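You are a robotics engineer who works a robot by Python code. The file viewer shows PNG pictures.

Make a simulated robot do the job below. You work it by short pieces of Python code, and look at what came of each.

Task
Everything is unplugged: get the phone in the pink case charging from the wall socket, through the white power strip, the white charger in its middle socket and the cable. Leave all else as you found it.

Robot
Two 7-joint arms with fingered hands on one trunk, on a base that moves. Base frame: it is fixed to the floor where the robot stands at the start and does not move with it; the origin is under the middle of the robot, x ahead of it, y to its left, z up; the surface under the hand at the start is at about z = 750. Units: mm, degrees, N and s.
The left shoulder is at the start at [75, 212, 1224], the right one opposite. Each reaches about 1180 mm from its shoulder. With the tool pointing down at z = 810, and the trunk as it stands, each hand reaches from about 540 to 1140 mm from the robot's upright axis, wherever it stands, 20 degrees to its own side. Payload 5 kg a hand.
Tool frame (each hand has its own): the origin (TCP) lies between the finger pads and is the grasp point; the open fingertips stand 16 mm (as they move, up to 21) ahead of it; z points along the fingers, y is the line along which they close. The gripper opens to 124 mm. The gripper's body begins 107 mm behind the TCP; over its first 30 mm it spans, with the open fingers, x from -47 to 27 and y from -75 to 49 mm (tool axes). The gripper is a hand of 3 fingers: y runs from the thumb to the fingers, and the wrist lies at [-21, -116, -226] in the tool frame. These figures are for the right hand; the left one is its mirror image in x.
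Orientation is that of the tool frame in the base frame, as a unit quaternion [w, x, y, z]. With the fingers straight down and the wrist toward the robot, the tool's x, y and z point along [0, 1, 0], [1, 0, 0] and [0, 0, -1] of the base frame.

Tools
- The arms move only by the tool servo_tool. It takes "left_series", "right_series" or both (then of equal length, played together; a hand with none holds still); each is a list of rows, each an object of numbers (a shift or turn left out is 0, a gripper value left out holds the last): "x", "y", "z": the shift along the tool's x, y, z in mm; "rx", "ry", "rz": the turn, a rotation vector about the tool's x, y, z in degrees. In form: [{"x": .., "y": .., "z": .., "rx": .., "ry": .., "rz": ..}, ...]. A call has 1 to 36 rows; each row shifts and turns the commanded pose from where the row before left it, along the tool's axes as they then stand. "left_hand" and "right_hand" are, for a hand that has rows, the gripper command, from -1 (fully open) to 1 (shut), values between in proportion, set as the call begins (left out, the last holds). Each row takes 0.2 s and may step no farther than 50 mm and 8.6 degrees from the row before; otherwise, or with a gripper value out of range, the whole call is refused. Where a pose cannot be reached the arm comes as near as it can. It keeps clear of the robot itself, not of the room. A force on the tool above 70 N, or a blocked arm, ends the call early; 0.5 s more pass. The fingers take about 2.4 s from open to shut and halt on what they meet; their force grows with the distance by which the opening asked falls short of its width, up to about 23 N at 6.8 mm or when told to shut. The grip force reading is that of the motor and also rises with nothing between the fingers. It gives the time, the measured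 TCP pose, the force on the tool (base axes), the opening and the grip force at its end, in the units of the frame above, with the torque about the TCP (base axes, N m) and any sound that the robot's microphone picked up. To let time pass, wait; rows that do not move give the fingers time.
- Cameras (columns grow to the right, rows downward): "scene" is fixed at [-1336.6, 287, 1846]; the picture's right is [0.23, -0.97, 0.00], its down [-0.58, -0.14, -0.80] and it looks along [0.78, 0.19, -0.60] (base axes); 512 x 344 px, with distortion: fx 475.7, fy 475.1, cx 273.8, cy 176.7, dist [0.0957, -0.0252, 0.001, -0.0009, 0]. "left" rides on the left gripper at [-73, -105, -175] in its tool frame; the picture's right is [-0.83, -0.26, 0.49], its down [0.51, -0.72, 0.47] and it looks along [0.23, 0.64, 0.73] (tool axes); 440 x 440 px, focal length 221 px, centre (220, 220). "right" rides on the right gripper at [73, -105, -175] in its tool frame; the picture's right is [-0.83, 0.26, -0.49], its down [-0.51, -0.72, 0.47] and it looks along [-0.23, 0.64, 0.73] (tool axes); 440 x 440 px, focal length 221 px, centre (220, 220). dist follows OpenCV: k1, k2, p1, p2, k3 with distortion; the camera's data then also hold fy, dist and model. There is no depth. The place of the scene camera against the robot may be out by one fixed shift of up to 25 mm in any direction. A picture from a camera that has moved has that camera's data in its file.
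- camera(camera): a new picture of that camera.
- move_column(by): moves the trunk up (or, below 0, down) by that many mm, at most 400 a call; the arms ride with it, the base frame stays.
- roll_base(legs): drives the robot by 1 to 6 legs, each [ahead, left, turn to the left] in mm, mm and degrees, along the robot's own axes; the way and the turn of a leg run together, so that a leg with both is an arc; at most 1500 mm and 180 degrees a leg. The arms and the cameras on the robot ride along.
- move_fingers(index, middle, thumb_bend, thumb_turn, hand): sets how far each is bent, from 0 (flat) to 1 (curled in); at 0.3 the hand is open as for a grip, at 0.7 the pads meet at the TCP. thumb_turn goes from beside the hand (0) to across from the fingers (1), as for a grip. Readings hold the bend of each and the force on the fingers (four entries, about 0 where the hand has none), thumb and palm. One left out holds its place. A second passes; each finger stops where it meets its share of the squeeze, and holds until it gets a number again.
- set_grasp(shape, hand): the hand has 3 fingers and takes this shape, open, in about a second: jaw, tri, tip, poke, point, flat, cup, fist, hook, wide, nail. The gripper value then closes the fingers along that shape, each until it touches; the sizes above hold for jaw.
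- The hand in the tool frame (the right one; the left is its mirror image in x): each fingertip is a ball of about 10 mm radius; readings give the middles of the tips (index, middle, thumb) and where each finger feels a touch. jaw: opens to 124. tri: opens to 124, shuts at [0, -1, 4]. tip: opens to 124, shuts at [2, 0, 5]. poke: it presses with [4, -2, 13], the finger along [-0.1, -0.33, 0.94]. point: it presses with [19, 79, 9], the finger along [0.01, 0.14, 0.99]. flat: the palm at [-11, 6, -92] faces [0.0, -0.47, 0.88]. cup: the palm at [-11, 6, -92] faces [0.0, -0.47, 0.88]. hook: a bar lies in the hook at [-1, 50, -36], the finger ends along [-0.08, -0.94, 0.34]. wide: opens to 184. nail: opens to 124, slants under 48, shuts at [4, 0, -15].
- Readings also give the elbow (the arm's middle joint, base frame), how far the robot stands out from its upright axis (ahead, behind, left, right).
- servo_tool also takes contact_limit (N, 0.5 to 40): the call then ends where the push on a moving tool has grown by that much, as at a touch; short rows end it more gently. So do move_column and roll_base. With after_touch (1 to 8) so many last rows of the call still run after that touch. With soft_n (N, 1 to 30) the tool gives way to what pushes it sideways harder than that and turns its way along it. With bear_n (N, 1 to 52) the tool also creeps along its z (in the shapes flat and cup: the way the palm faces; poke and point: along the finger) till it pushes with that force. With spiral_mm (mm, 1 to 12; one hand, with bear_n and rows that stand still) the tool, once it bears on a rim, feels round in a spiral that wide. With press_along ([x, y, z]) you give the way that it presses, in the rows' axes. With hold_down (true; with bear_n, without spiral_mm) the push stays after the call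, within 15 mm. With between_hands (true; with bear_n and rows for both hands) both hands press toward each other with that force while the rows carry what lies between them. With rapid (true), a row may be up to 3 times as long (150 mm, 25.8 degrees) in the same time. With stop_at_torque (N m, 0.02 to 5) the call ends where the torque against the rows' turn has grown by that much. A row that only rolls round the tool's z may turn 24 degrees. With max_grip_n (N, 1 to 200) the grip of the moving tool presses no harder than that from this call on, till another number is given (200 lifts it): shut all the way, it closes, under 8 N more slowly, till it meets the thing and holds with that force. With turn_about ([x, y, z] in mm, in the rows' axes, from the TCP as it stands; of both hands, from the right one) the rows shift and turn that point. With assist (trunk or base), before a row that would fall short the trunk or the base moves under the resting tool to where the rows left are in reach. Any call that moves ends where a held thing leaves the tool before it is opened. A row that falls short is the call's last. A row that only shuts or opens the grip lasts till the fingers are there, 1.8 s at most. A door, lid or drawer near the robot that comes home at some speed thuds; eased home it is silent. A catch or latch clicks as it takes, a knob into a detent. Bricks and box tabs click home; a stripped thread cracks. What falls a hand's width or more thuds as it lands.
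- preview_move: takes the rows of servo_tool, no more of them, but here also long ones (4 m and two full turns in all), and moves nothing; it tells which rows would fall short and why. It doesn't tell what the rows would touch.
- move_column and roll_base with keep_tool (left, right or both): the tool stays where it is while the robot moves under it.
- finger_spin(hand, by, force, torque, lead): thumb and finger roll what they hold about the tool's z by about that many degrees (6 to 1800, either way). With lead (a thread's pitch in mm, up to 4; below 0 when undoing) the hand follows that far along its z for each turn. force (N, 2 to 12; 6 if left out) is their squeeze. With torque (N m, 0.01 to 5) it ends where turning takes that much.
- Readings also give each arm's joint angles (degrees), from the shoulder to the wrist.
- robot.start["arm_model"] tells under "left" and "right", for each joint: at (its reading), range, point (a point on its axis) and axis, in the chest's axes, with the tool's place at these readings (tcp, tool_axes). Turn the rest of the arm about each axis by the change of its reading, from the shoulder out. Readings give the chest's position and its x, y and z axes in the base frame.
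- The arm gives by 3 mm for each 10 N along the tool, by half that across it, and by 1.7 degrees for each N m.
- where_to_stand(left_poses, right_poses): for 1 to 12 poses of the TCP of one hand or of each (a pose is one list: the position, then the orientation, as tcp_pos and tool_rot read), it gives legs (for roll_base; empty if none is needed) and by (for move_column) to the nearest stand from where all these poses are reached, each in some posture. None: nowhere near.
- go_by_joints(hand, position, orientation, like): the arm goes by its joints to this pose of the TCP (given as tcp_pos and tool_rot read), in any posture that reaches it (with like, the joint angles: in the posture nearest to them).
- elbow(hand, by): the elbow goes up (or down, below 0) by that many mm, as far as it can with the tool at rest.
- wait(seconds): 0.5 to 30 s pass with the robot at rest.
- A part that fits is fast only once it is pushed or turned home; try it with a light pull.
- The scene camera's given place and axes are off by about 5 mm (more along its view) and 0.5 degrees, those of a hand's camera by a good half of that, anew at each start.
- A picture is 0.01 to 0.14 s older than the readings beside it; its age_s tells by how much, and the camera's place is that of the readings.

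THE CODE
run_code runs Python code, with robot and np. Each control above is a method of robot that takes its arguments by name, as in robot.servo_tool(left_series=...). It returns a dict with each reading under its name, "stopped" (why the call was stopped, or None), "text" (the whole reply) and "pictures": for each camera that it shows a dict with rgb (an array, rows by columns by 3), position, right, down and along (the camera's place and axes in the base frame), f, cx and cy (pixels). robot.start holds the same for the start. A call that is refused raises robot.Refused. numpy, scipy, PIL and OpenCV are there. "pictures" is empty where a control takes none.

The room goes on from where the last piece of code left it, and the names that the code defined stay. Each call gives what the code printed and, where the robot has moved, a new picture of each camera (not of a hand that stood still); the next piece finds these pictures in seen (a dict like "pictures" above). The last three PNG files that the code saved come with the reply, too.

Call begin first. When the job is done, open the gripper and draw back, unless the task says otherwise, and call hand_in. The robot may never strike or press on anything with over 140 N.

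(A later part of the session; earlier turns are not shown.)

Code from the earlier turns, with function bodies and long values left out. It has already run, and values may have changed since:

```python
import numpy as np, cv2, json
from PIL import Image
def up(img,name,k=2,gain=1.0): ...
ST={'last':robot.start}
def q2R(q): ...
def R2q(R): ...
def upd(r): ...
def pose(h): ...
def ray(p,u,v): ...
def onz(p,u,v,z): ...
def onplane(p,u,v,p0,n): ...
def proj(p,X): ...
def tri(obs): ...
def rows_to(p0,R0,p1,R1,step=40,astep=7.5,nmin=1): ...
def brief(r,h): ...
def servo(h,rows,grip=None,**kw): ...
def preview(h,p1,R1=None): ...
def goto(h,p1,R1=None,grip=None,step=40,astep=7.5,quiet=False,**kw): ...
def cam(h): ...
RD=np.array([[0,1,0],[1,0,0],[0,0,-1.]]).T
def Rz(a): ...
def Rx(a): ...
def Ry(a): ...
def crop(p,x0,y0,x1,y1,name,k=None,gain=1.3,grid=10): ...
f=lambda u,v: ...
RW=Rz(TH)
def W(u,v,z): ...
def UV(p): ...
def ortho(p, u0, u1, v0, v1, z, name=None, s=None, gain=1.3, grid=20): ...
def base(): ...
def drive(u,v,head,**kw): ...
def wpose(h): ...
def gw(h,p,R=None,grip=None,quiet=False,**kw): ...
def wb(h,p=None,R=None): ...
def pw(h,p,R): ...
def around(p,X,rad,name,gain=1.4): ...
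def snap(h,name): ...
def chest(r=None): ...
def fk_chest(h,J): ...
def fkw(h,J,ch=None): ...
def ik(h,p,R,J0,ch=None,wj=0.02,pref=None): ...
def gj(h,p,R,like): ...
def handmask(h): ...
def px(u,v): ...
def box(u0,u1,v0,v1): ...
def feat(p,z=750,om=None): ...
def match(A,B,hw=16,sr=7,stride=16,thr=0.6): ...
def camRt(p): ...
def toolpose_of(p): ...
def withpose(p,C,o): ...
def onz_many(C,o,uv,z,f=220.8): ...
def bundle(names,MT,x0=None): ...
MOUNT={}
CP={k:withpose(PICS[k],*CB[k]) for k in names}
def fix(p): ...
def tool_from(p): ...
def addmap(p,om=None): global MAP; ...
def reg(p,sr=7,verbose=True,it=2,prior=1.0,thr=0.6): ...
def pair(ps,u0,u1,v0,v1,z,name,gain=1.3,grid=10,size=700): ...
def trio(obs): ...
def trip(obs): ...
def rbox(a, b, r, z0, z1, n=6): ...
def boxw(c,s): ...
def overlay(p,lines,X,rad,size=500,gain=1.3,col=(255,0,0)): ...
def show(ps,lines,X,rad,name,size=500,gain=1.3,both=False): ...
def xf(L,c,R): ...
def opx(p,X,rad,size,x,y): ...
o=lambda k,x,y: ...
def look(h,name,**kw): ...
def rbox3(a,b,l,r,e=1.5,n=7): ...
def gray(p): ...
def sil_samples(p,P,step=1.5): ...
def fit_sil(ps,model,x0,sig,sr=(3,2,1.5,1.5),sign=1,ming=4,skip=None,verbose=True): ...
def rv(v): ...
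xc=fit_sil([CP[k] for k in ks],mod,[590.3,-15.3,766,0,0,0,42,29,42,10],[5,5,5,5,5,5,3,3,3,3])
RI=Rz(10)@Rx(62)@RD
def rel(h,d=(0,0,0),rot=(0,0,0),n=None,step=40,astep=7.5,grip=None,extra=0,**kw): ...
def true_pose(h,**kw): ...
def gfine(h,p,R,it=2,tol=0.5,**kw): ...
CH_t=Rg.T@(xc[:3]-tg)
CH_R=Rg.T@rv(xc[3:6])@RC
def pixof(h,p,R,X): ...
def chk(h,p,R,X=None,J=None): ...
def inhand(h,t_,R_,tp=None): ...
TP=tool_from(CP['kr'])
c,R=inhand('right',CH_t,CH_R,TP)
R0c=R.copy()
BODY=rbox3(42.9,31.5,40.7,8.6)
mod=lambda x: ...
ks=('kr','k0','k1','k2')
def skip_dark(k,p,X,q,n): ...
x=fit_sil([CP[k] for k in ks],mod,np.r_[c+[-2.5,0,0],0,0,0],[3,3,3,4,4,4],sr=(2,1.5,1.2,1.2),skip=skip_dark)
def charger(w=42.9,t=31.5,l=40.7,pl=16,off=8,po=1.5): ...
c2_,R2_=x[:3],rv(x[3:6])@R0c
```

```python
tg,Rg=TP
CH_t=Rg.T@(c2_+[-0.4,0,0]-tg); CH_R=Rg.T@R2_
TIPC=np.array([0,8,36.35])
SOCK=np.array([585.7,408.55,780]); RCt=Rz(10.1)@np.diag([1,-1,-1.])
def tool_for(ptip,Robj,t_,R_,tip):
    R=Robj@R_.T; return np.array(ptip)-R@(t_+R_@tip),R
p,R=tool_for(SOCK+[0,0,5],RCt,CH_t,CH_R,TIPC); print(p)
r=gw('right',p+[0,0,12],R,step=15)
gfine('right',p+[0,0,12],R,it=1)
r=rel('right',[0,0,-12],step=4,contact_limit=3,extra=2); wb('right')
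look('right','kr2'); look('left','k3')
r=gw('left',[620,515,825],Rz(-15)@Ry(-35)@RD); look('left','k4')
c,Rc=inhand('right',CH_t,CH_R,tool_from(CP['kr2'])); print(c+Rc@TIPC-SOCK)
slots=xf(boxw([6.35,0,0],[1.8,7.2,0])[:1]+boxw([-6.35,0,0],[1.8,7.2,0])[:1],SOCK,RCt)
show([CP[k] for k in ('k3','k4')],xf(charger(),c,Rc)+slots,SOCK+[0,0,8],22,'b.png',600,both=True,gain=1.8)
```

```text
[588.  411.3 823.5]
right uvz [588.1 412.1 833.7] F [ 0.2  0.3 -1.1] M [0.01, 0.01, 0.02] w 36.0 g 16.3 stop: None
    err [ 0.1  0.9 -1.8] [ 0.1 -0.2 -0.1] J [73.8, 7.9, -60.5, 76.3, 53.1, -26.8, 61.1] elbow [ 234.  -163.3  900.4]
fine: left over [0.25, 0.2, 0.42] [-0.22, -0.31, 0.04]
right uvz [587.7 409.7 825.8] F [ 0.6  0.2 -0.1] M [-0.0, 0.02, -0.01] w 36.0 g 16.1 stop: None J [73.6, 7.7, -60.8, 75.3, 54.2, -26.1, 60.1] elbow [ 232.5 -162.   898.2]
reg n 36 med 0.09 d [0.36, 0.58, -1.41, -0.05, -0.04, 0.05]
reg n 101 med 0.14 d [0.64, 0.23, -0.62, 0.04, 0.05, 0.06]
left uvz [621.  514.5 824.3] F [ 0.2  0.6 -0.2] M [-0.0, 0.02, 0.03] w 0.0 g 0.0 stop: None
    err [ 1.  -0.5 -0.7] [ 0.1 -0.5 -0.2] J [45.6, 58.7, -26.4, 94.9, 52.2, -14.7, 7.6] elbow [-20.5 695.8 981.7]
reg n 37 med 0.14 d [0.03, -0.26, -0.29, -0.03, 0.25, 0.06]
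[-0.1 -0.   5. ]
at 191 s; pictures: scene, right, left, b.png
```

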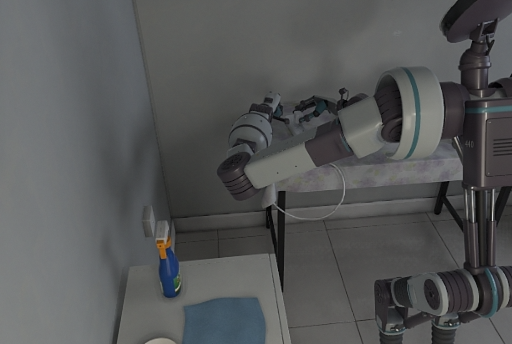

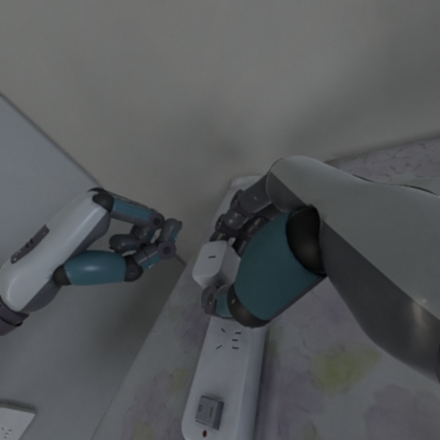

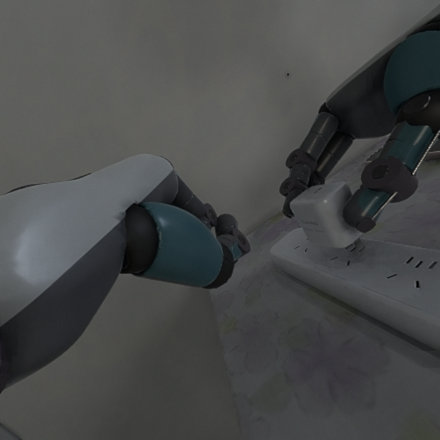

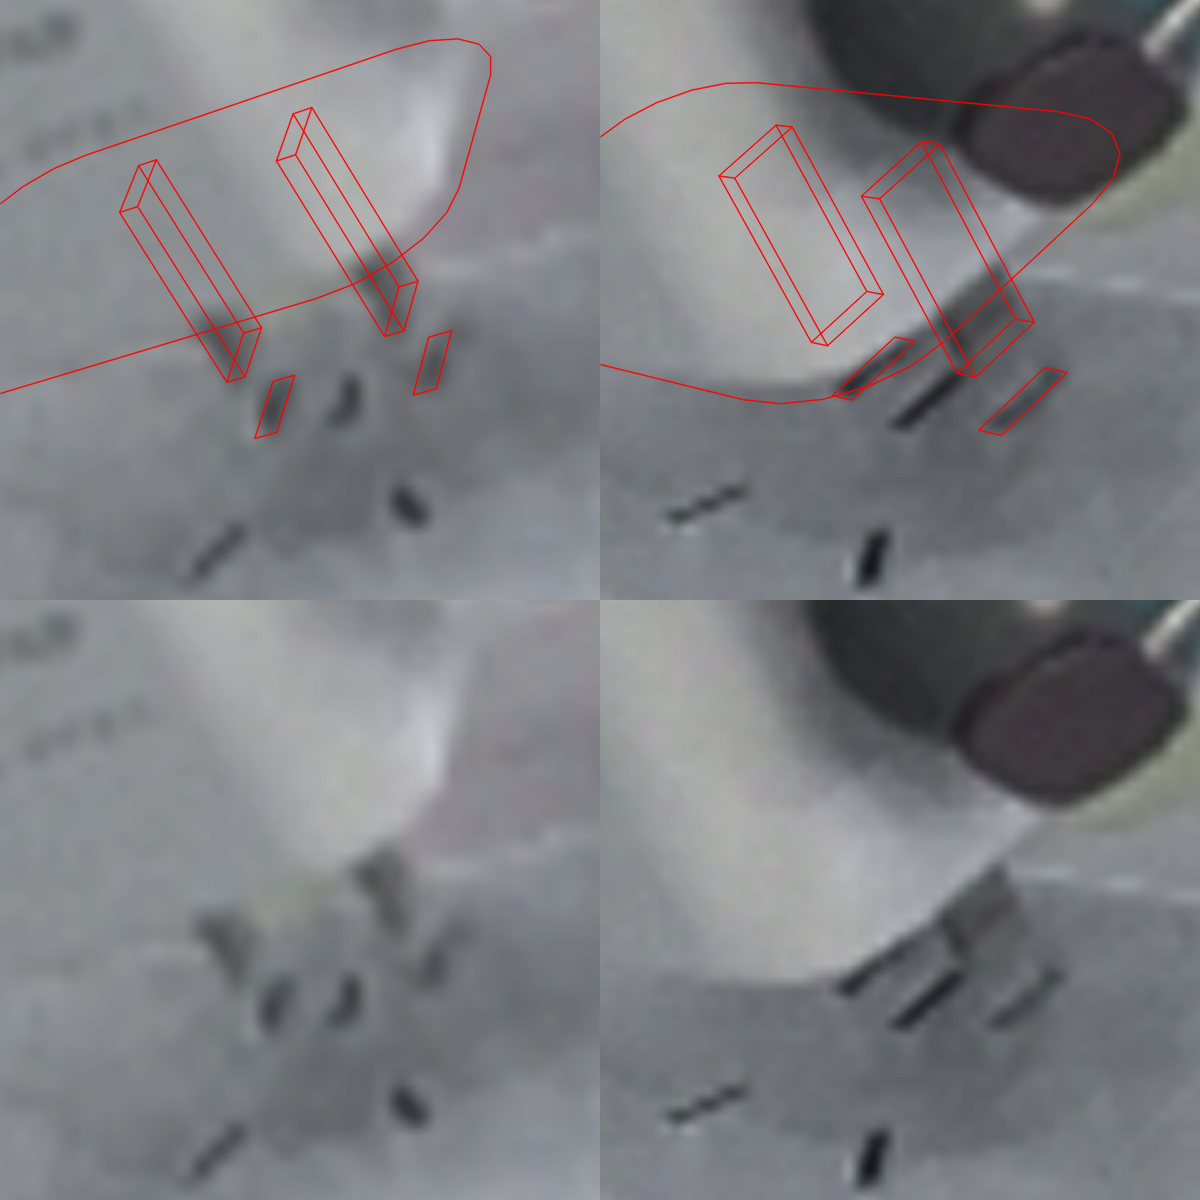

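```python
def FW(h): return UV(ST['last'][h+'_ft_force'])
def creep(h,d,n,fmax,rot=(0,0,0)):
    d=np.array(d,float); e=d/np.linalg.norm(d)
    for i in range(n):
        r=rel(h,d,rot,extra=3); F=FW(h); print(i,wpose(h)[0],'F',F,'M',np.round(UV(r[h+'_moment']),2).tolist(),r[h+'_width'],r['stopped'] or '',r.get('sound',''))
        if -F@e>fmax or r['stopped']: break
    return r
r=creep('right',[0,0,-1.5],10,6)
print(r['text'][:200]); print([k for k in r.keys() if not k.startswith(('left','right'))])
look('left','k5'); look('right','kr3'); c,Rc=inhand('right',CH_t,CH_R,tool_from(CP['kr3'])); print(c+Rc@TIPC-SOCK)
show([CP[k] for k in ('k5','kr3')],xf(charger(),c,Rc)+slots,SOCK+[0,0,18],40,'b.png',600,both=True,gain=1.6)
```

```text
0 [588.1 409.6 823.4] F [-0.  -0.1 -1. ] M [0.0, 0.0, -0.01] 36.0  
1 [587.8 410.  822.2] F [ 0.2  0.3 -0.3] M [0.01, -0.01, -0.01] 36.0  
2 [587.1 410.4 819.5] F [0.4 0.4 1.5] M [-0.01, -0.02, 0.04] 36.0  
3 [586.8 409.1 818.8] F [0.4 1.1 3.7] M [0.01, -0.03, -0.02] 34.9  
4 [587.4 409.2 818.5] F [-0.8  1.4  5.8] M [-0.01, -0.01, 0.0] 35.0  
5 [587.  409.5 818.4] F [-0.   1.6  8.1] M [0.01, -0.06, 0.01] 35.1  
clock: 196.8
left_tcp_pos: [402.2, 698.4, 824.8]
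left_tool_rot: [0.203, 0.643, 0.703, 0.226]
left_ft_force: [-0.2, 0.0, 0.3]
left_mean force: [0.2, 0.31, -0.1]
left_moment: [0.01, -0.03, 0.02]
left_wi
['stopped', 'text', 'clock', 'trunk travel left (down, up)', 'robot x, y, heading', 'stands out', 'chest position', 'chest axes', 'pictures']
reg n 29 med 0.11 d [0.17, -0.36, -0.35, 0.0, 0.11, -0.0]
reg n 43 med 0.09 d [0.42, 0.25, -0.12, -0.05, -0.02, 0.04]
[-0.3 -0.5 -0.1]
at 197 s; pictures: scene, right, b.png
```

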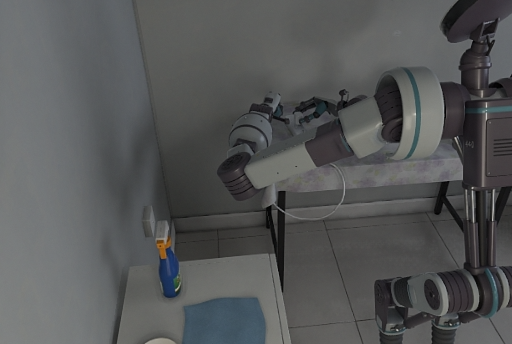

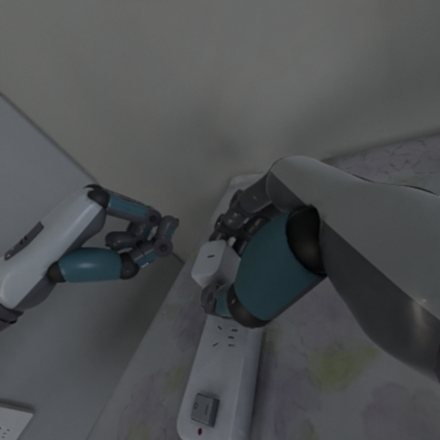

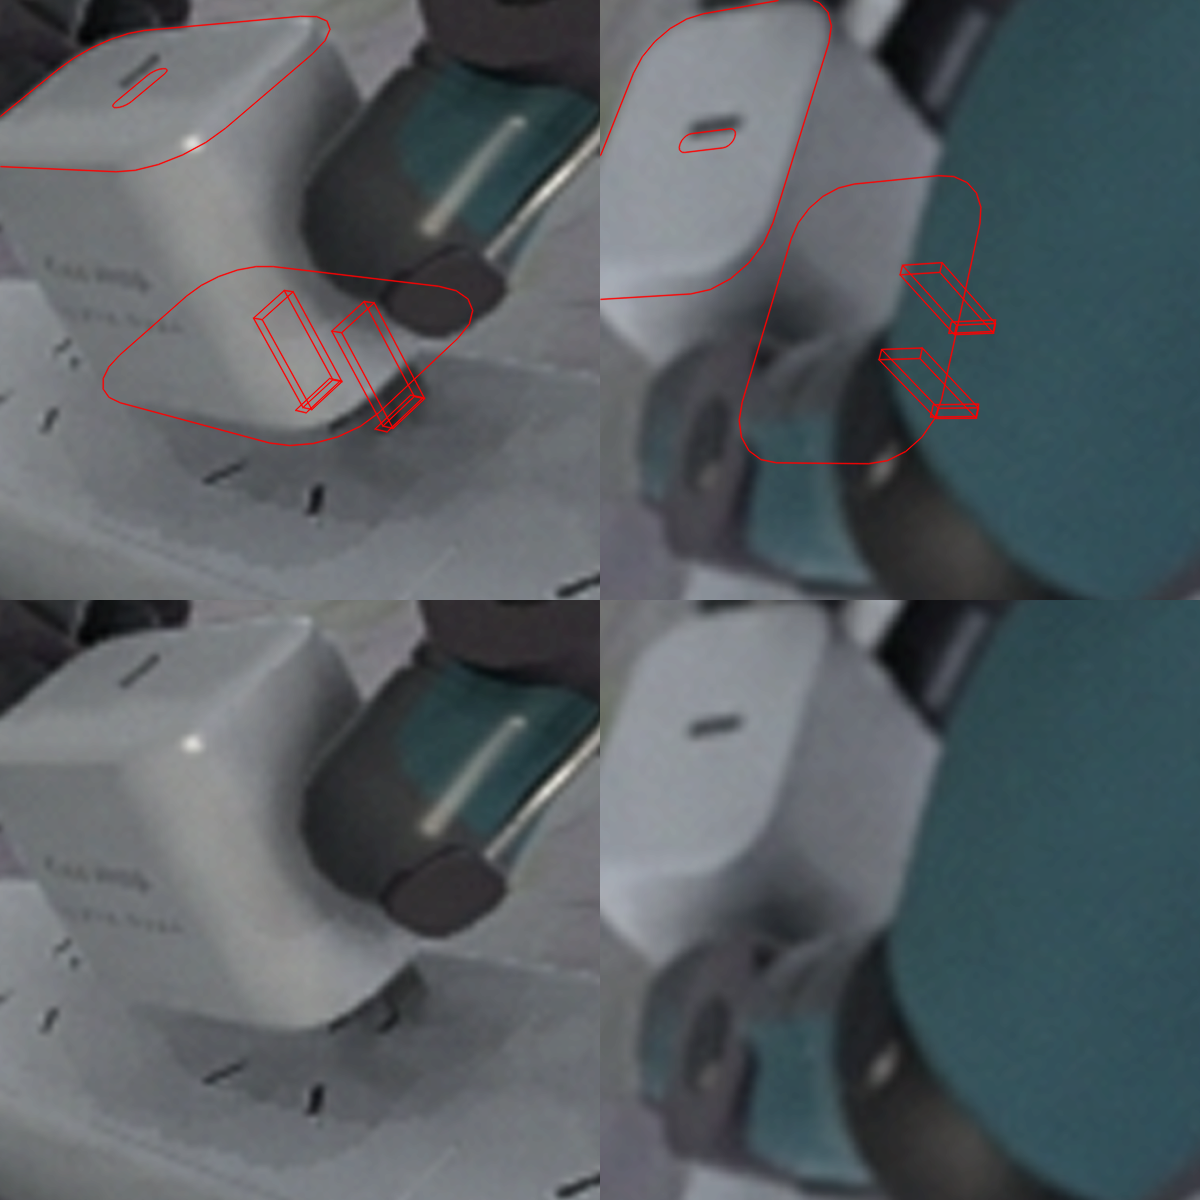

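```python
r=rel('right',[0,0,3.5],extra=2); wb('right')
def spiral(h,d,bear,mm,n=10,**kw):
    p,R=wpose(h); a=R.T@np.array(d,float)
    r=servo(h,[{}]*n,bear_n=bear,spiral_mm=mm,press_along=[float(x) for x in a],**kw); wb(h)
    print({k:v for k,v in r.items() if not k.startswith(('left','right')) and k not in ('text','pictures','chest axes','chest position','stands out','trunk travel left (down, up)','robot x, y, heading')}); print(r['text'].split('clock:')[0]); print(r['text'].split('chest axes')[1][70:])
    return r
r=spiral('right',[0,0,-1],20,2.5)
look('left','k6'); look('right','kr4'); c,Rc=inhand('right',CH_t,CH_R,tool_from(CP['kr4'])); print(c+Rc@TIPC-SOCK)
show([CP[k] for k in ('k6','kr4')],xf(charger(),c,Rc)+slots,SOCK+[0,0,18],40,'b.png',600,both=True,gain=1.6)
```

```text
right uvz [586.5 409.4 819.2] F [-0.8  0.8  3.3] M [-0.01, -0.04, -0.03] w 35.1 g 22.7 stop: None J [73.3, 7.7, -60.8, 75.0, 54.5, -25.7, 59.6] elbow [ 229.9 -162.6  896.6]
right uvz [586.8 409.  818.5] F [-1.1 -0.2  2.5] M [0.01, 0.03, 0.01] w 35.5 g 23.3 stop: None J [72.6, 7.3, -59.6, 74.9, 54.6, -26.5, 58.3] elbow [ 229.2 -158.4  893.1]
{'stopped': None, 'clock': 214.5, 'the right tool went since the first touch': [0.1, -0.6, -0.4]}

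5, 0.88]]
reg n 32 med 0.13 d [0.24, -0.28, -0.12, -0.0, 0.03, 0.05]
reg n 43 med 0.09 d [0.61, 0.48, -0.57, -0.17, -0.03, 0.0]
[-0.6 -1.1 -0. ]
at 214 s; pictures: scene, b.png
```

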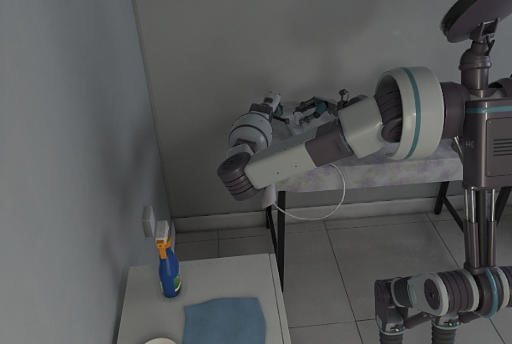

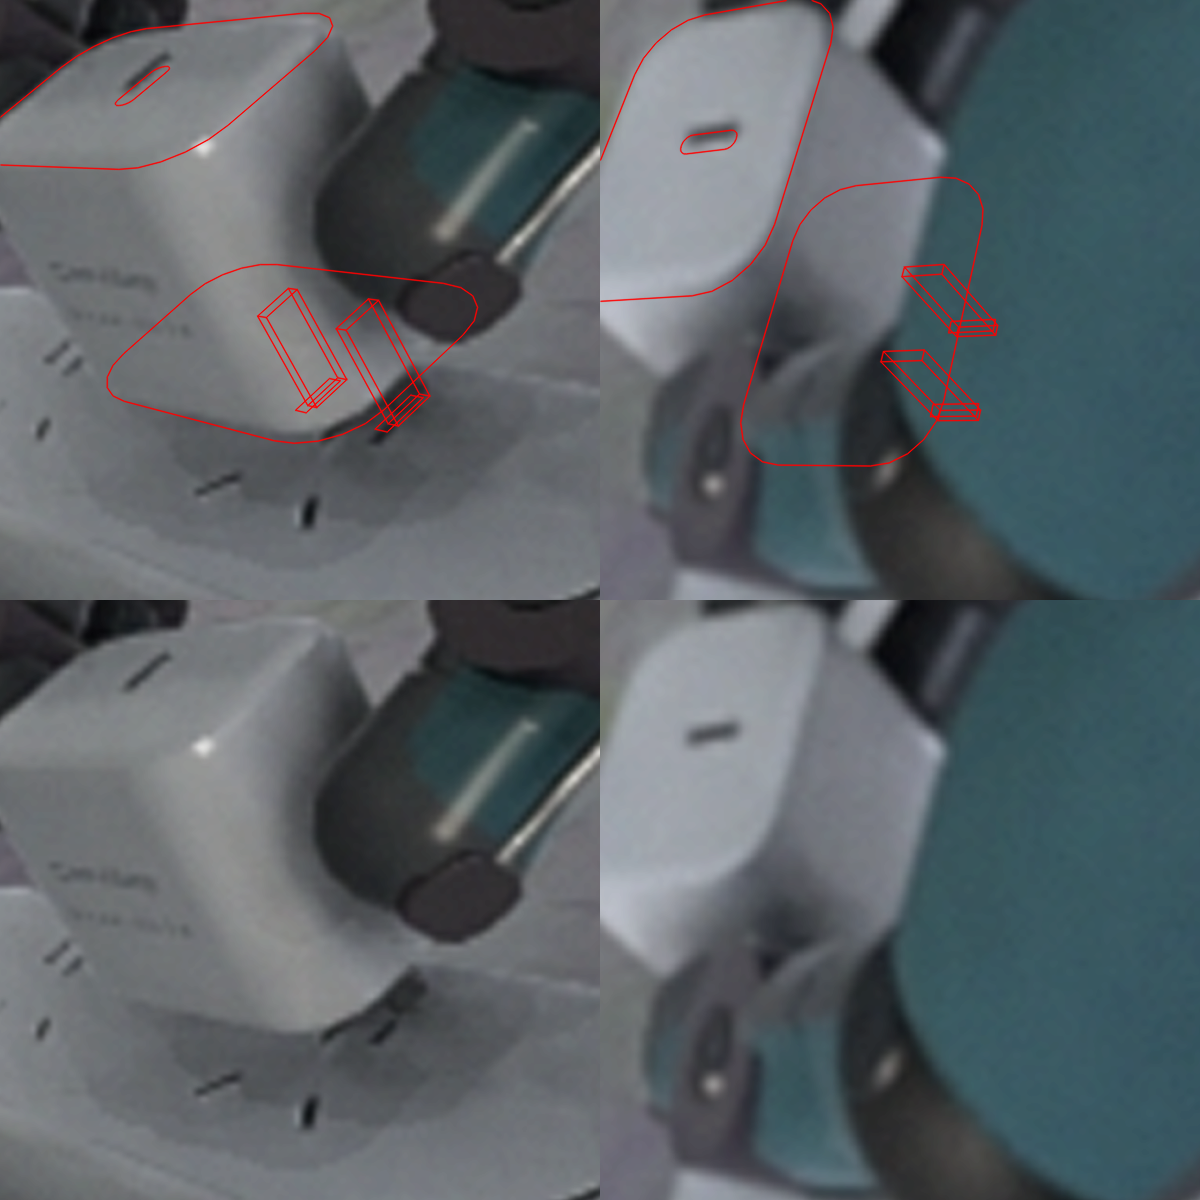

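```python
print(ST['last']['text'][:100], [k for k in ST['last'] if k.startswith('right')])
r=gw('left',[630,530,810],Rz(-10)@Ry(-42)@RD); look('left','k7')
def strip_slots(c,yaw):
    L=[]
    for du in (-49.85,0,52.6):
        L+=boxw([du+6.35,0,0],[1.6,7,0])[:1]+boxw([du-6.35,0,0],[1.6,7,0])[:1]+boxw([du,2,0],[1.6,6.5,0])[:1]
    return xf(L,c,Rz(yaw))
pair([CP['q2'],CP['k6'],CP['kr4'],CP['k7']],455,660,380,450,780,'a.png',size=1100,grid=5,gain=1.6)
show([CP[k] for k in ('k7',)],xf(charger(),c,Rc)+slots,SOCK+[0,0,8],25,'b.png',700,both=True,gain=1.8)
```

```text
clock: 214.5
left_tcp_pos: [402.7, 698.4, 824.1]
left_tool_rot: [0.203, 0.643, 0.703, 0.226]
left_ft ['right_tcp_pos', 'right_tool_rot', 'right_ft_force', 'right_mean force', 'right_moment', 'right_width', 'right_gripper_force', 'right_shape', 'right_bend', 'right_finger forces', 'right_fingertips', 'right_touch', 'right_joint angles', 'right_elbow', "right joints allow a turn about the tool's z of"]
left uvz [628.9 531.1 810.2] F [ 0.1 -0.6 -0.3] M [0.03, -0.01, 0.01] w 0.0 g 0.1 stop: None
    err [-1.1  1.1  0.2] [-0.3  0.3  0.1] J [39.1, 50.8, -16.3, 92.8, 42.4, -11.2, 9.7] elbow [-35.4 657.8 925.3]
reg n 44 med 0.12 d [0.35, -0.01, 0.09, 0.03, 0.06, -0.04]
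at 215 s; pictures: scene, left, a.png, b.png
```

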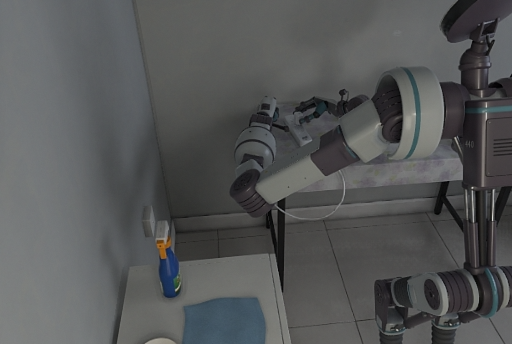

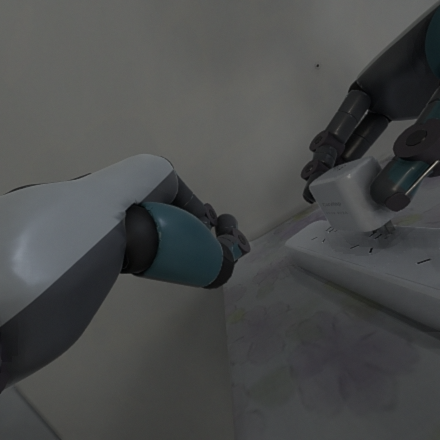

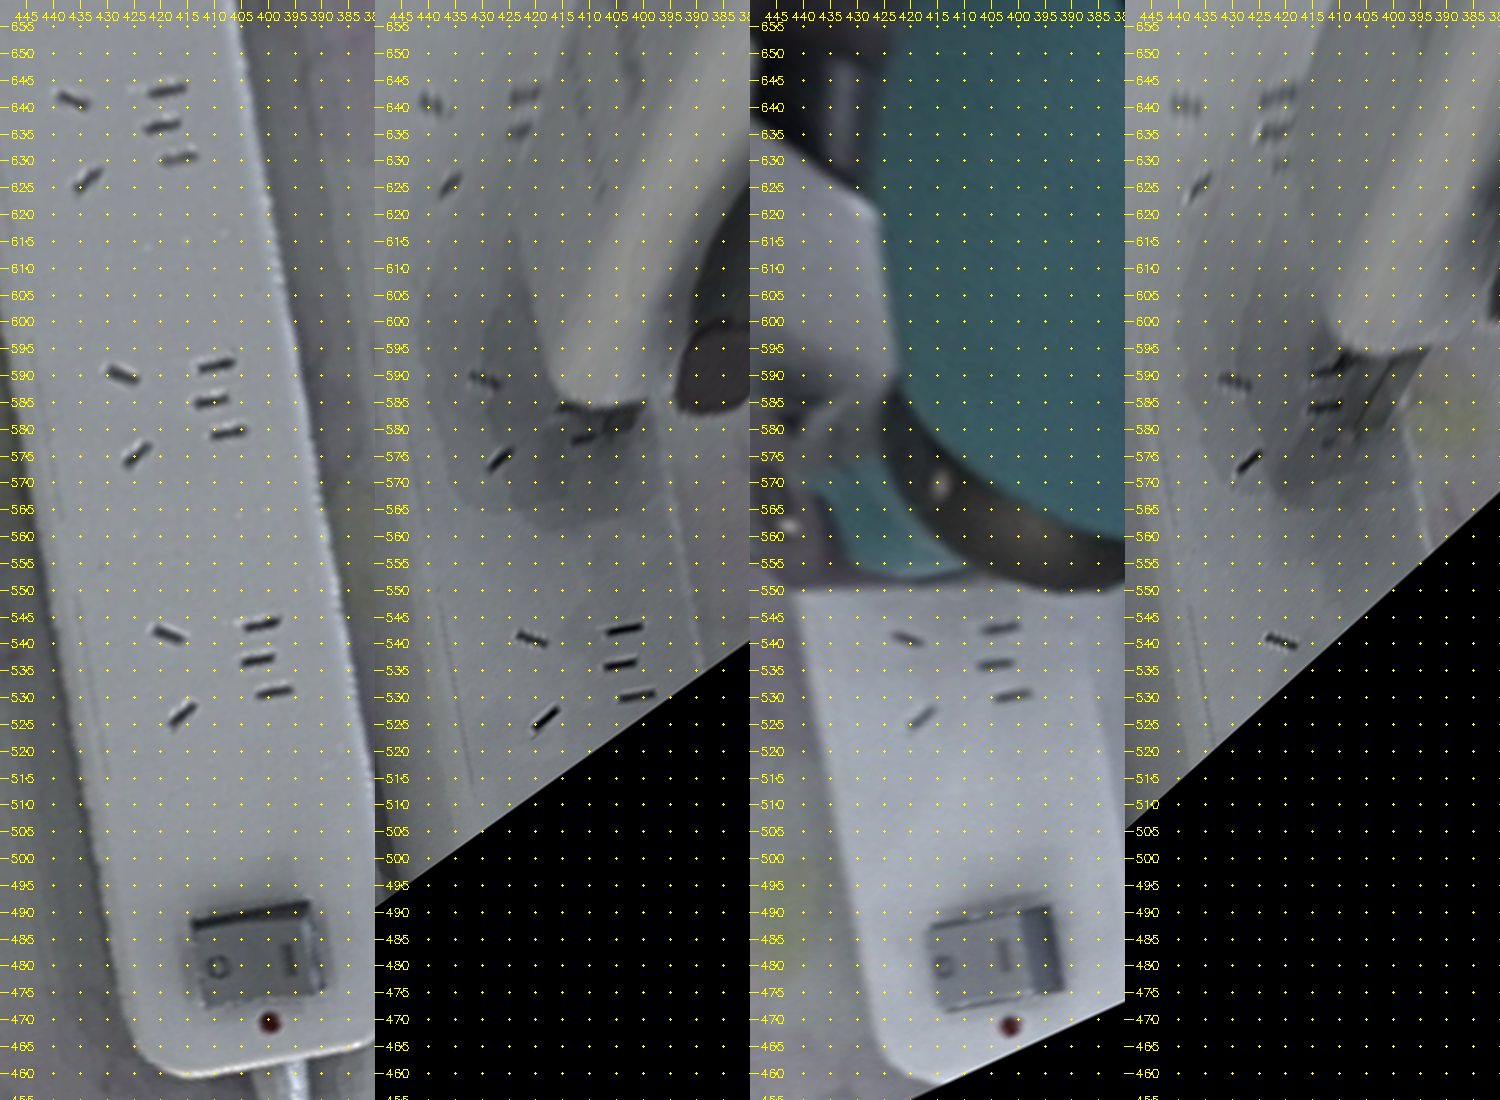

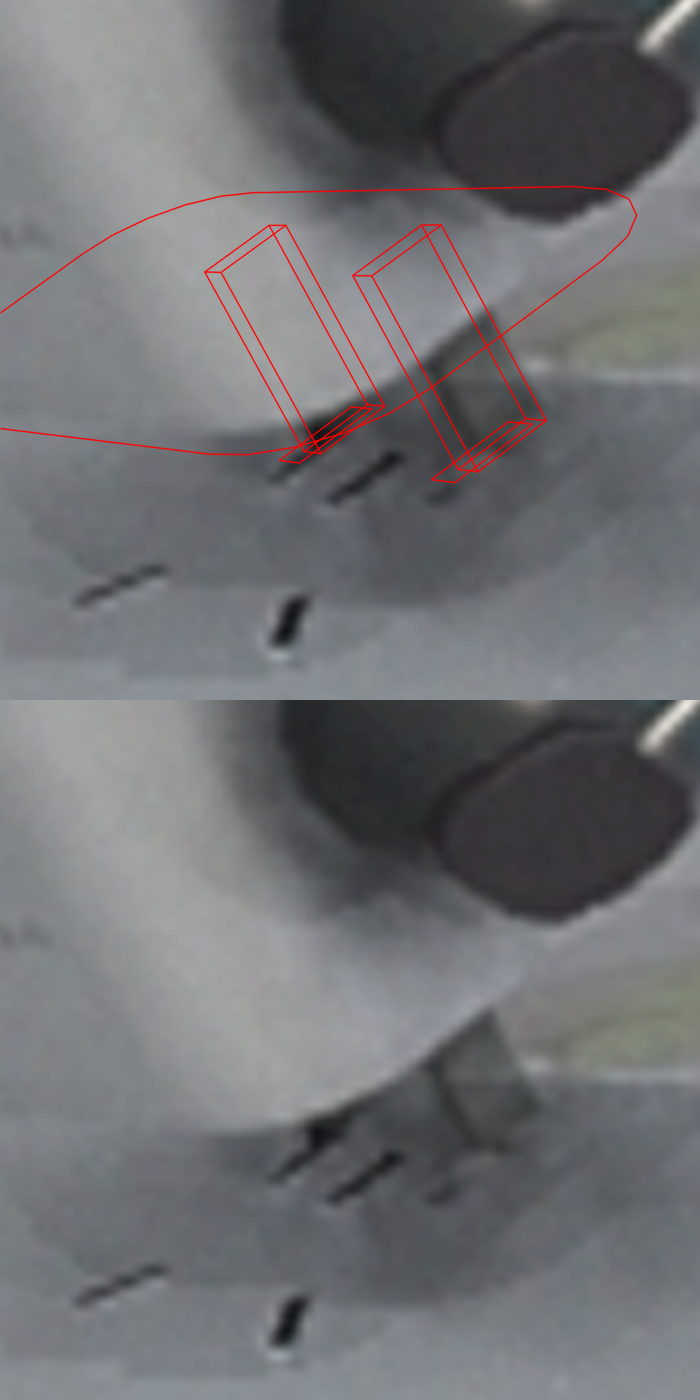

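```python
r=rel('right',[0,0,5],extra=2); r=rel('right',[-0.5,4.5,0],extra=2); wb('right')
SOCK=np.array([584.8,411.0,780])
def orbit(X,yaw,off=(44,122,32),pitch=-42):
    return np.array(X)+Rz(yaw+10)@np.array(off,float), Rz(yaw)@Ry(pitch)@RD
VA=orbit(SOCK,33,(44,122,42)); VB=orbit(SOCK,-52,(44,122,32))
J=chk('left',*VA,SOCK); J=chk('left',*VB,SOCK)
print(pw('left',*VA)); print(pw('left',*VB))
```

```text
right uvz [587.5 413.6 824.2] F [ 0.7  0.6 -0.9] M [0.01, 0.04, 0.0] w 36.3 g 16.6 stop: None J [72.7, 6.8, -59.3, 74.9, 54.0, -26.9, 58.7] elbow [ 227.3 -156.8  896. ]
[533.8 530.2 822. ] [ 30.5   0.6  15.3 114.1 -26.  -40.9  23.7] 0.0 0.0 elbow [-72. 306. 748.] wrist [323. 419. 912.] (array([387., 244., 208.]), array([410.3, 364.4, 882.2]))
[699.1 472.2 812. ] [ 65.2  27.5   2.9  52.9  97.  -72.1 -82.4] 0.0 0.0 elbow [155. 516. 907.] wrist [570. 672. 902.] (array([381., 233., 203.]), array([523.2, 580.8, 872.2]))
every row is in reach
every row is in reach
at 217 s; pictures: scene, right
```

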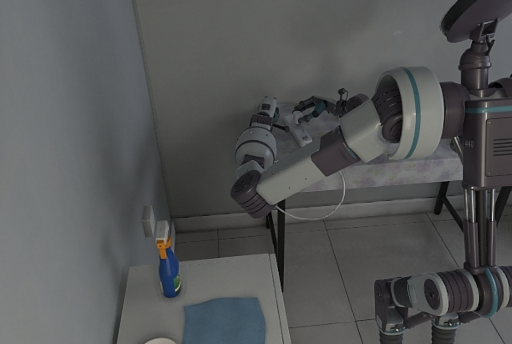

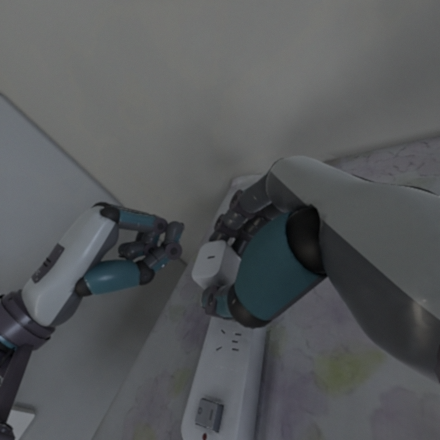

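```python
VA=orbit(SOCK,28,(44,125,42)); VB=orbit(SOCK,-52,(35,135,40))
def vshow(ps,lines,X,rad,name,size=600,gain=1.8,both=True):
    # re-render each picture as seen by an upright camera aimed at X
    ims=[];ims2=[];vs=[]
    for p in ps:
        o=p['position']; a=W(*X)-o; d=np.linalg.norm(a); a=a/d; rt=np.cross(a,[0,0,1.]); rt/=np.linalg.norm(rt); dn=np.cross(a,rt)
        f=size/2/rad*d; vp=dict(position=o,right=rt,down=dn,along=a,f=f,cx=size/2,cy=size/2); vs.append(vp)
        g=(np.arange(size)-size/2)/f; D=a+g[None,:,None]*rt+g[:,None,None]*dn
        m=proj(p,o+D*d).astype(np.float32); im=cv2.remap(p['rgb'].astype(np.float32),m[...,0],m[...,1],cv2.INTER_LANCZOS4)
        if gain is None:
            lo,hi=np.percentile(im,[0.5,99.5]); im=(im-lo)/(hi-lo)*255
        else: im=im*gain
        im=np.clip(im,0,255).astype(np.uint8); ims2.append(im.copy())
        for l in lines:
            q=proj(vp,np.array(l)@RW.T); cv2.polylines(im,[np.round(q*16).astype(np.int32)],False,(255,0,0),1,cv2.LINE_AA,4)
        ims.append(im)
    Image.fromarray(np.vstack([np.hstack(ims),np.hstack(ims2)]) if both else np.hstack(ims)).save(name); ST['vs']=vs; ST['vsize']=size
    return vs
def vp(i,x,y): return (ST['vs'][i],x%ST['vsize'],y%ST['vsize'])
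def lookn(h,name,n=3,**kw):
    p=snap(h,name); a=p['rgb'].astype(np.float32)
    for i in range(n-1): a+=cam(h)['rgb']
    p['rgb']=np.round(a/n).astype(np.uint8); CP[name]=reg(p,**kw); return CP[name]
r=gw('left',*VA,step=25); lookn('left','k8')
r=gw('left',*orbit(SOCK,-10,(40,135,45)),step=25,quiet=True)
r=gw('left',*VB,step=25); lookn('left','k9')
look('right','kr5'); c,Rc=inhand('right',CH_t,CH_R,tool_from(CP['kr5'])); print(c+Rc@TIPC-SOCK)
slots=strip_slots(SOCK,10.1)
vs=vshow([CP['k8'],CP['k9']],xf(charger(),c,Rc)+slots,SOCK+[0,0,7],20,'a.png',700,gain=None)
```

```text
left uvz [542.  536.1 820.9] F [-0.3  0.6 -0.6] M [-0.03, -0.03, -0.04] w 0.0 g 0.1 stop: None
    err [-0.6 -0.5 -1.1] [-0.  -0.2  0.1] J [29.1, 8.3, 12.7, 113.2, -19.5, -40.6, 25.9] elbow [-84.7 365.6 753.8]
reg n 53 med 0.13 d [0.31, -0.29, 0.41, -0.47, 0.0, -0.1]
left uvz [698.1 487.8 820.1] F [0.2 0.7 1.2] M [0.02, 0.02, 0.01] w 0.0 g 0.2 stop: None
    err [-3.  -0.1  0.1] [-0.1 -0.2 -0.1] J [97.3, 51.6, -96.8, 51.8, 11.4, 51.9, 64.6] elbow [ 173.6  648.4 1102.6]
reg n 86 med 0.13 d [0.45, -0.54, -0.52, 0.05, 0.1, -0.03]
reg n 33 med 0.07 d [0.99, -0.34, -0.21, 0.0, -0.01, -0.02]
[0.3 1.  4.2]
at 223 s; pictures: scene, left, a.png
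```

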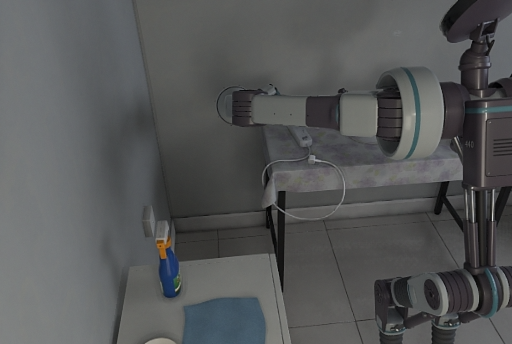

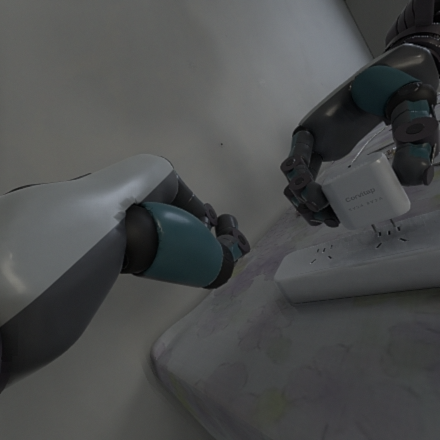

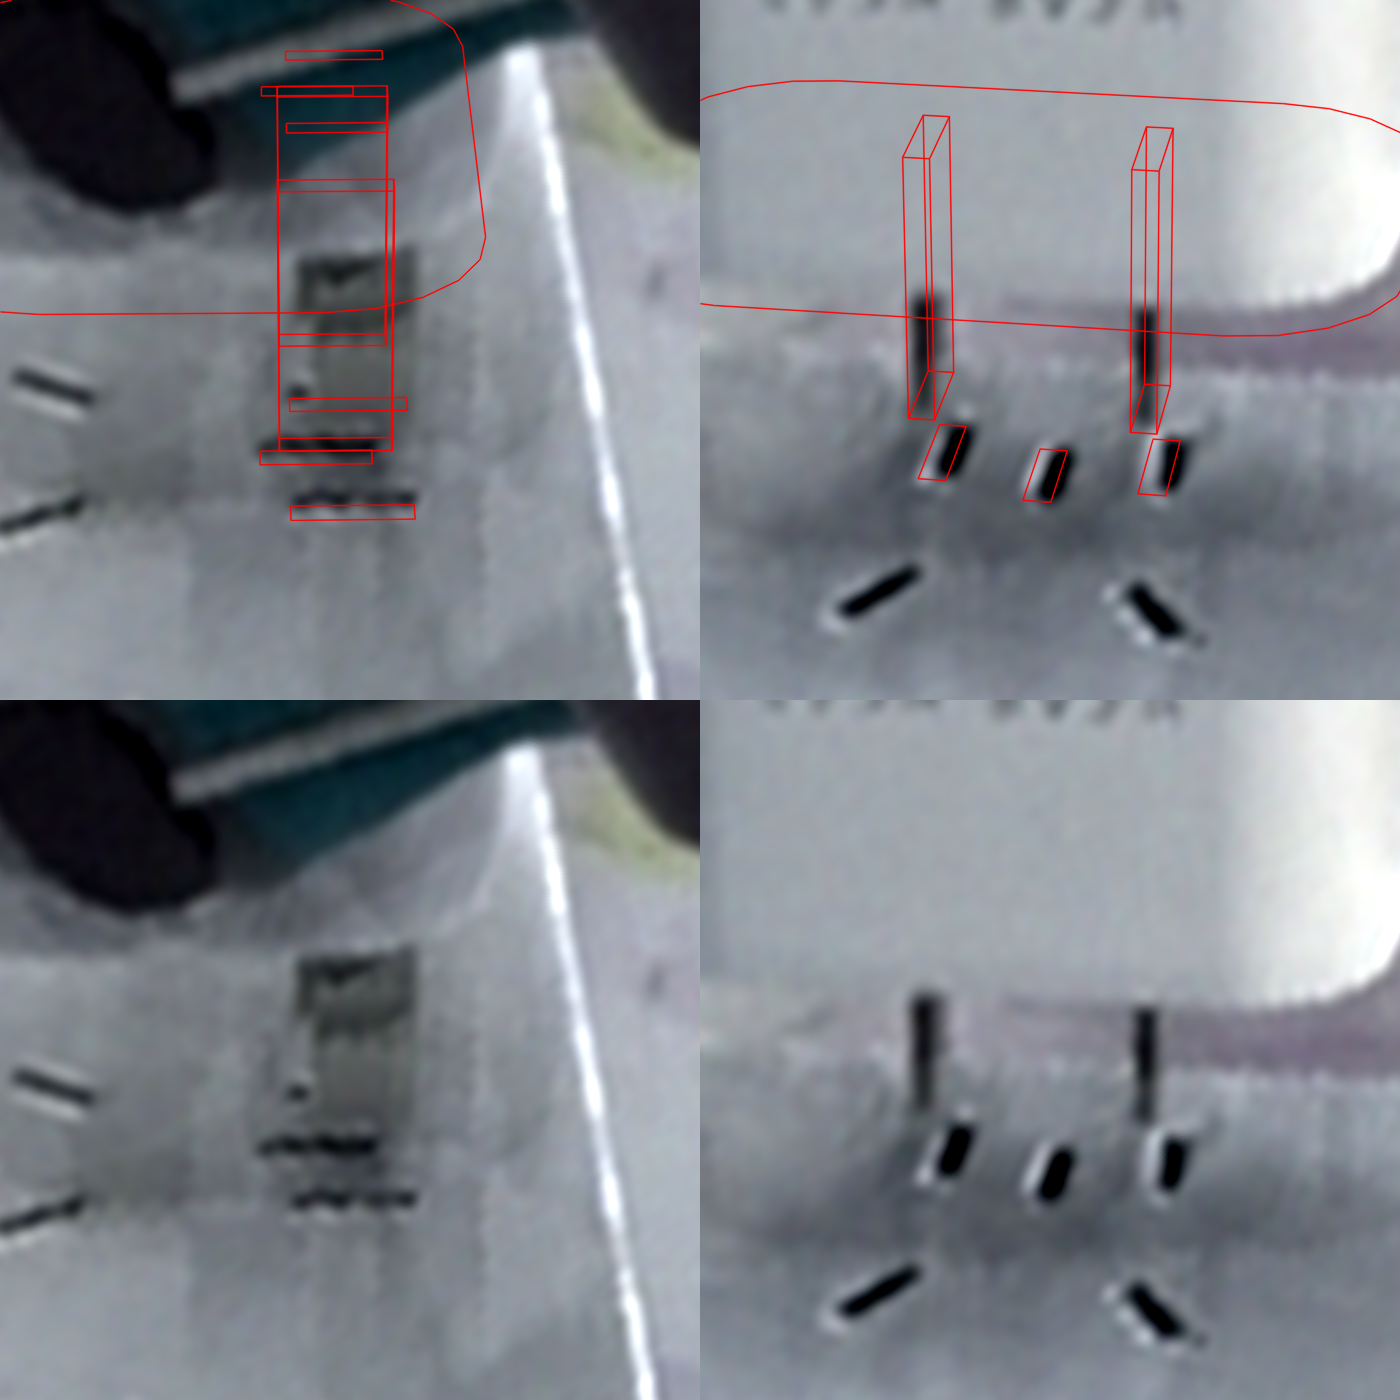

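```python
CH_t=CH_t+tool_from(CP['kr5'])[1].T@(Rz(10.1)@np.array([0,-1.3,0]))
SOCK=SOCK+Rz(10.1)@np.array([-0.35,0,0]); slots=strip_slots(SOCK,10.1)
r=rel('right',[-0.84,-0.15,-2],extra=3); wb('right')
lookn('left','k10'); look('right','kr6'); c,Rc=inhand('right',CH_t,CH_R,tool_from(CP['kr6'])); print(Rz(-10.1)@(c+Rc@TIPC-SOCK))
vs=vshow([CP['k10']],xf(charger(),c,Rc)+slots,SOCK+[0,0,5],15,'a.png',600,gain=None)
```

```text
right uvz [586.6 415.3 821.2] F [0.4 0.  0.2] M [-0.03, 0.01, 0.02] w 35.8 g 15.9 stop: None J [72.5, 6.8, -59.3, 74.9, 53.9, -26.8, 58.6] elbow [ 226.  -151.6  892. ]
reg n 85 med 0.12 d [0.52, 0.14, 0.22, 0.07, 0.02, -0.04]
reg n 34 med 0.05 d [0.5, -0.2, -1.05, -0.02, 0.0, -0.05]
[ 0.2 -0.4  1.7]
at 224 s; pictures: scene, a.png
```

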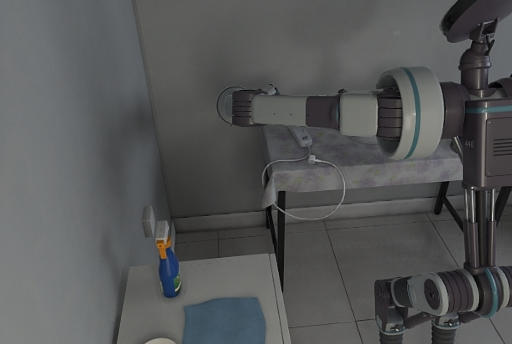

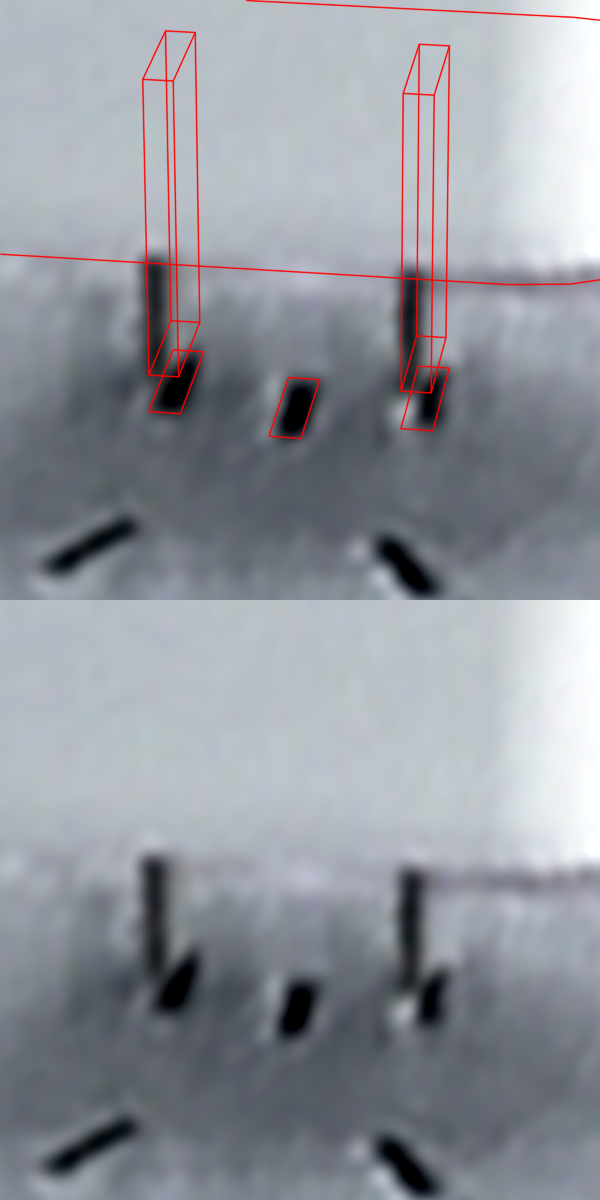

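```python
r=rel('right',[-0.55,0.1,0],extra=3)
r=creep('right',[0,0,-1.5],10,9)
lookn('left','k11'); look('right','kr7'); c,Rc=inhand('right',CH_t,CH_R,tool_from(CP['kr7'])); print(Rz(-10.1)@(c+Rc@TIPC-SOCK))
vs=vshow([CP['k11']],xf(charger(),c,Rc)+slots,SOCK+[0,0,12],30,'a.png',600,gain=None)
```

```text
0 [584.6 413.6 820.2] F [ 0.1 -0.1 -0.9] M [0.0, 0.0, -0.04] 35.8  
1 [585.5 414.7 819.4] F [-0.1  0.4  1.6] M [-0.0, -0.01, 0.0] 35.8  
2 [585.5 414.7 818.9] F [0.1 0.7 5. ] M [0.02, -0.01, 0.04] 35.4  
3 [585.5 414.  818.4] F [0.2 0.6 7.7] M [-0.02, -0.06, -0.03] 35.4  
4 [586.  414.2 818.2] F [-1.6  1.9  9.9] M [0.01, -0.07, -0.02] 34.8  
reg n 86 med 0.13 d [0.13, 0.41, -0.32, 0.1, 0.19, -0.07]
reg n 39 med 0.09 d [0.16, -0.12, -0.87, -0.07, 0.01, 0.04]
[ 0.2  0.1 -1.4]
at 229 s; pictures: scene, right, a.png
```

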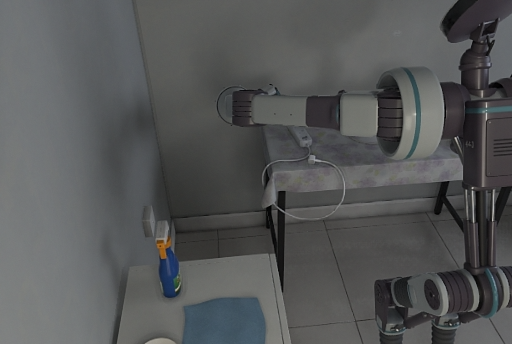

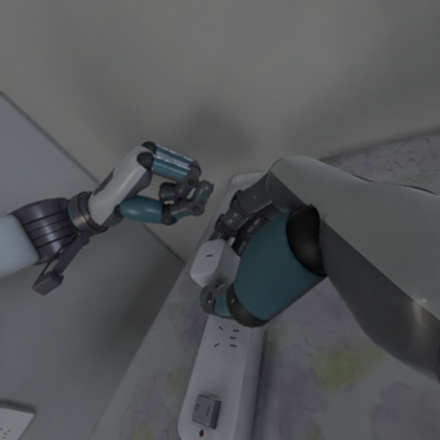

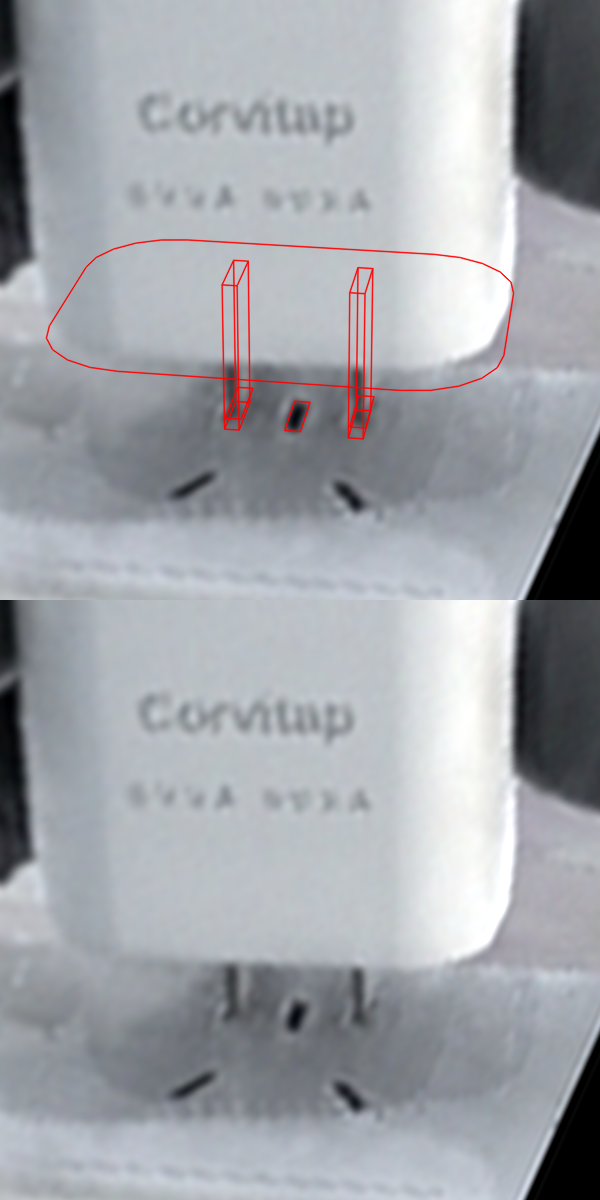

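```python
r=creep('right',[0,0,-1.5],8,19)
lookn('left','k12'); look('right','kr8'); c,Rc=inhand('right',CH_t,CH_R,tool_from(CP['kr8'])); print(Rz(-10.1)@(c+Rc@TIPC-SOCK)); print(r['right_fingertips'],r['right_touch'],r['right_finger forces'])
vs=vshow([CP['k12'],CP['kr8']],xf(charger(),c,Rc)+slots,SOCK+[0,0,25],45,'a.png',600,gain=None)
```

```text
0 [585.9 414.4 818.2] F [-0.5  0.7 11.7] M [0.03, -0.02, 0.0] 35.5  
1 [586.6 414.5 818.9] F [-0.1  0.5 12.8] M [-0.02, -0.06, 0.02] 35.5  
2 [586.5 414.7 818.7] F [ 0.4  1.  14. ] M [0.02, -0.04, -0.01] 35.5  
3 [586.1 414.4 817. ] F [ 1.7  1.3 16.2] M [0.07, -0.12, 0.03] 35.4  
4 [587.1 414.8 816.9] F [ 0.4  1.6 17.9] M [0.03, -0.09, 0.04] 35.5  
5 [586.6 415.1 815.3] F [ 1.3  0.9 19.2] M [0.04, -0.08, 0.01] 35.7  
reg n 79 med 0.09 d [0.75, 0.45, 0.18, 0.05, 0.13, 0.03]
reg n 38 med 0.11 d [0.18, 0.22, -0.7, -0.02, 0.04, -0.03]
[ 0.6  0.5 -3.9]
[[12.9, 26.9, 4.8], [-11.6, 26.9, 4.1], [3.7, -30.0, 2.5]] [[13.1, 19.4, 4.5], [-10.5, 19.7, 4.5], [3.9, -22.8, 3.9]] [12.7, 10.3, 0.0, 0.0, 22.4, 0.0]
at 235 s; pictures: scene, a.png
```

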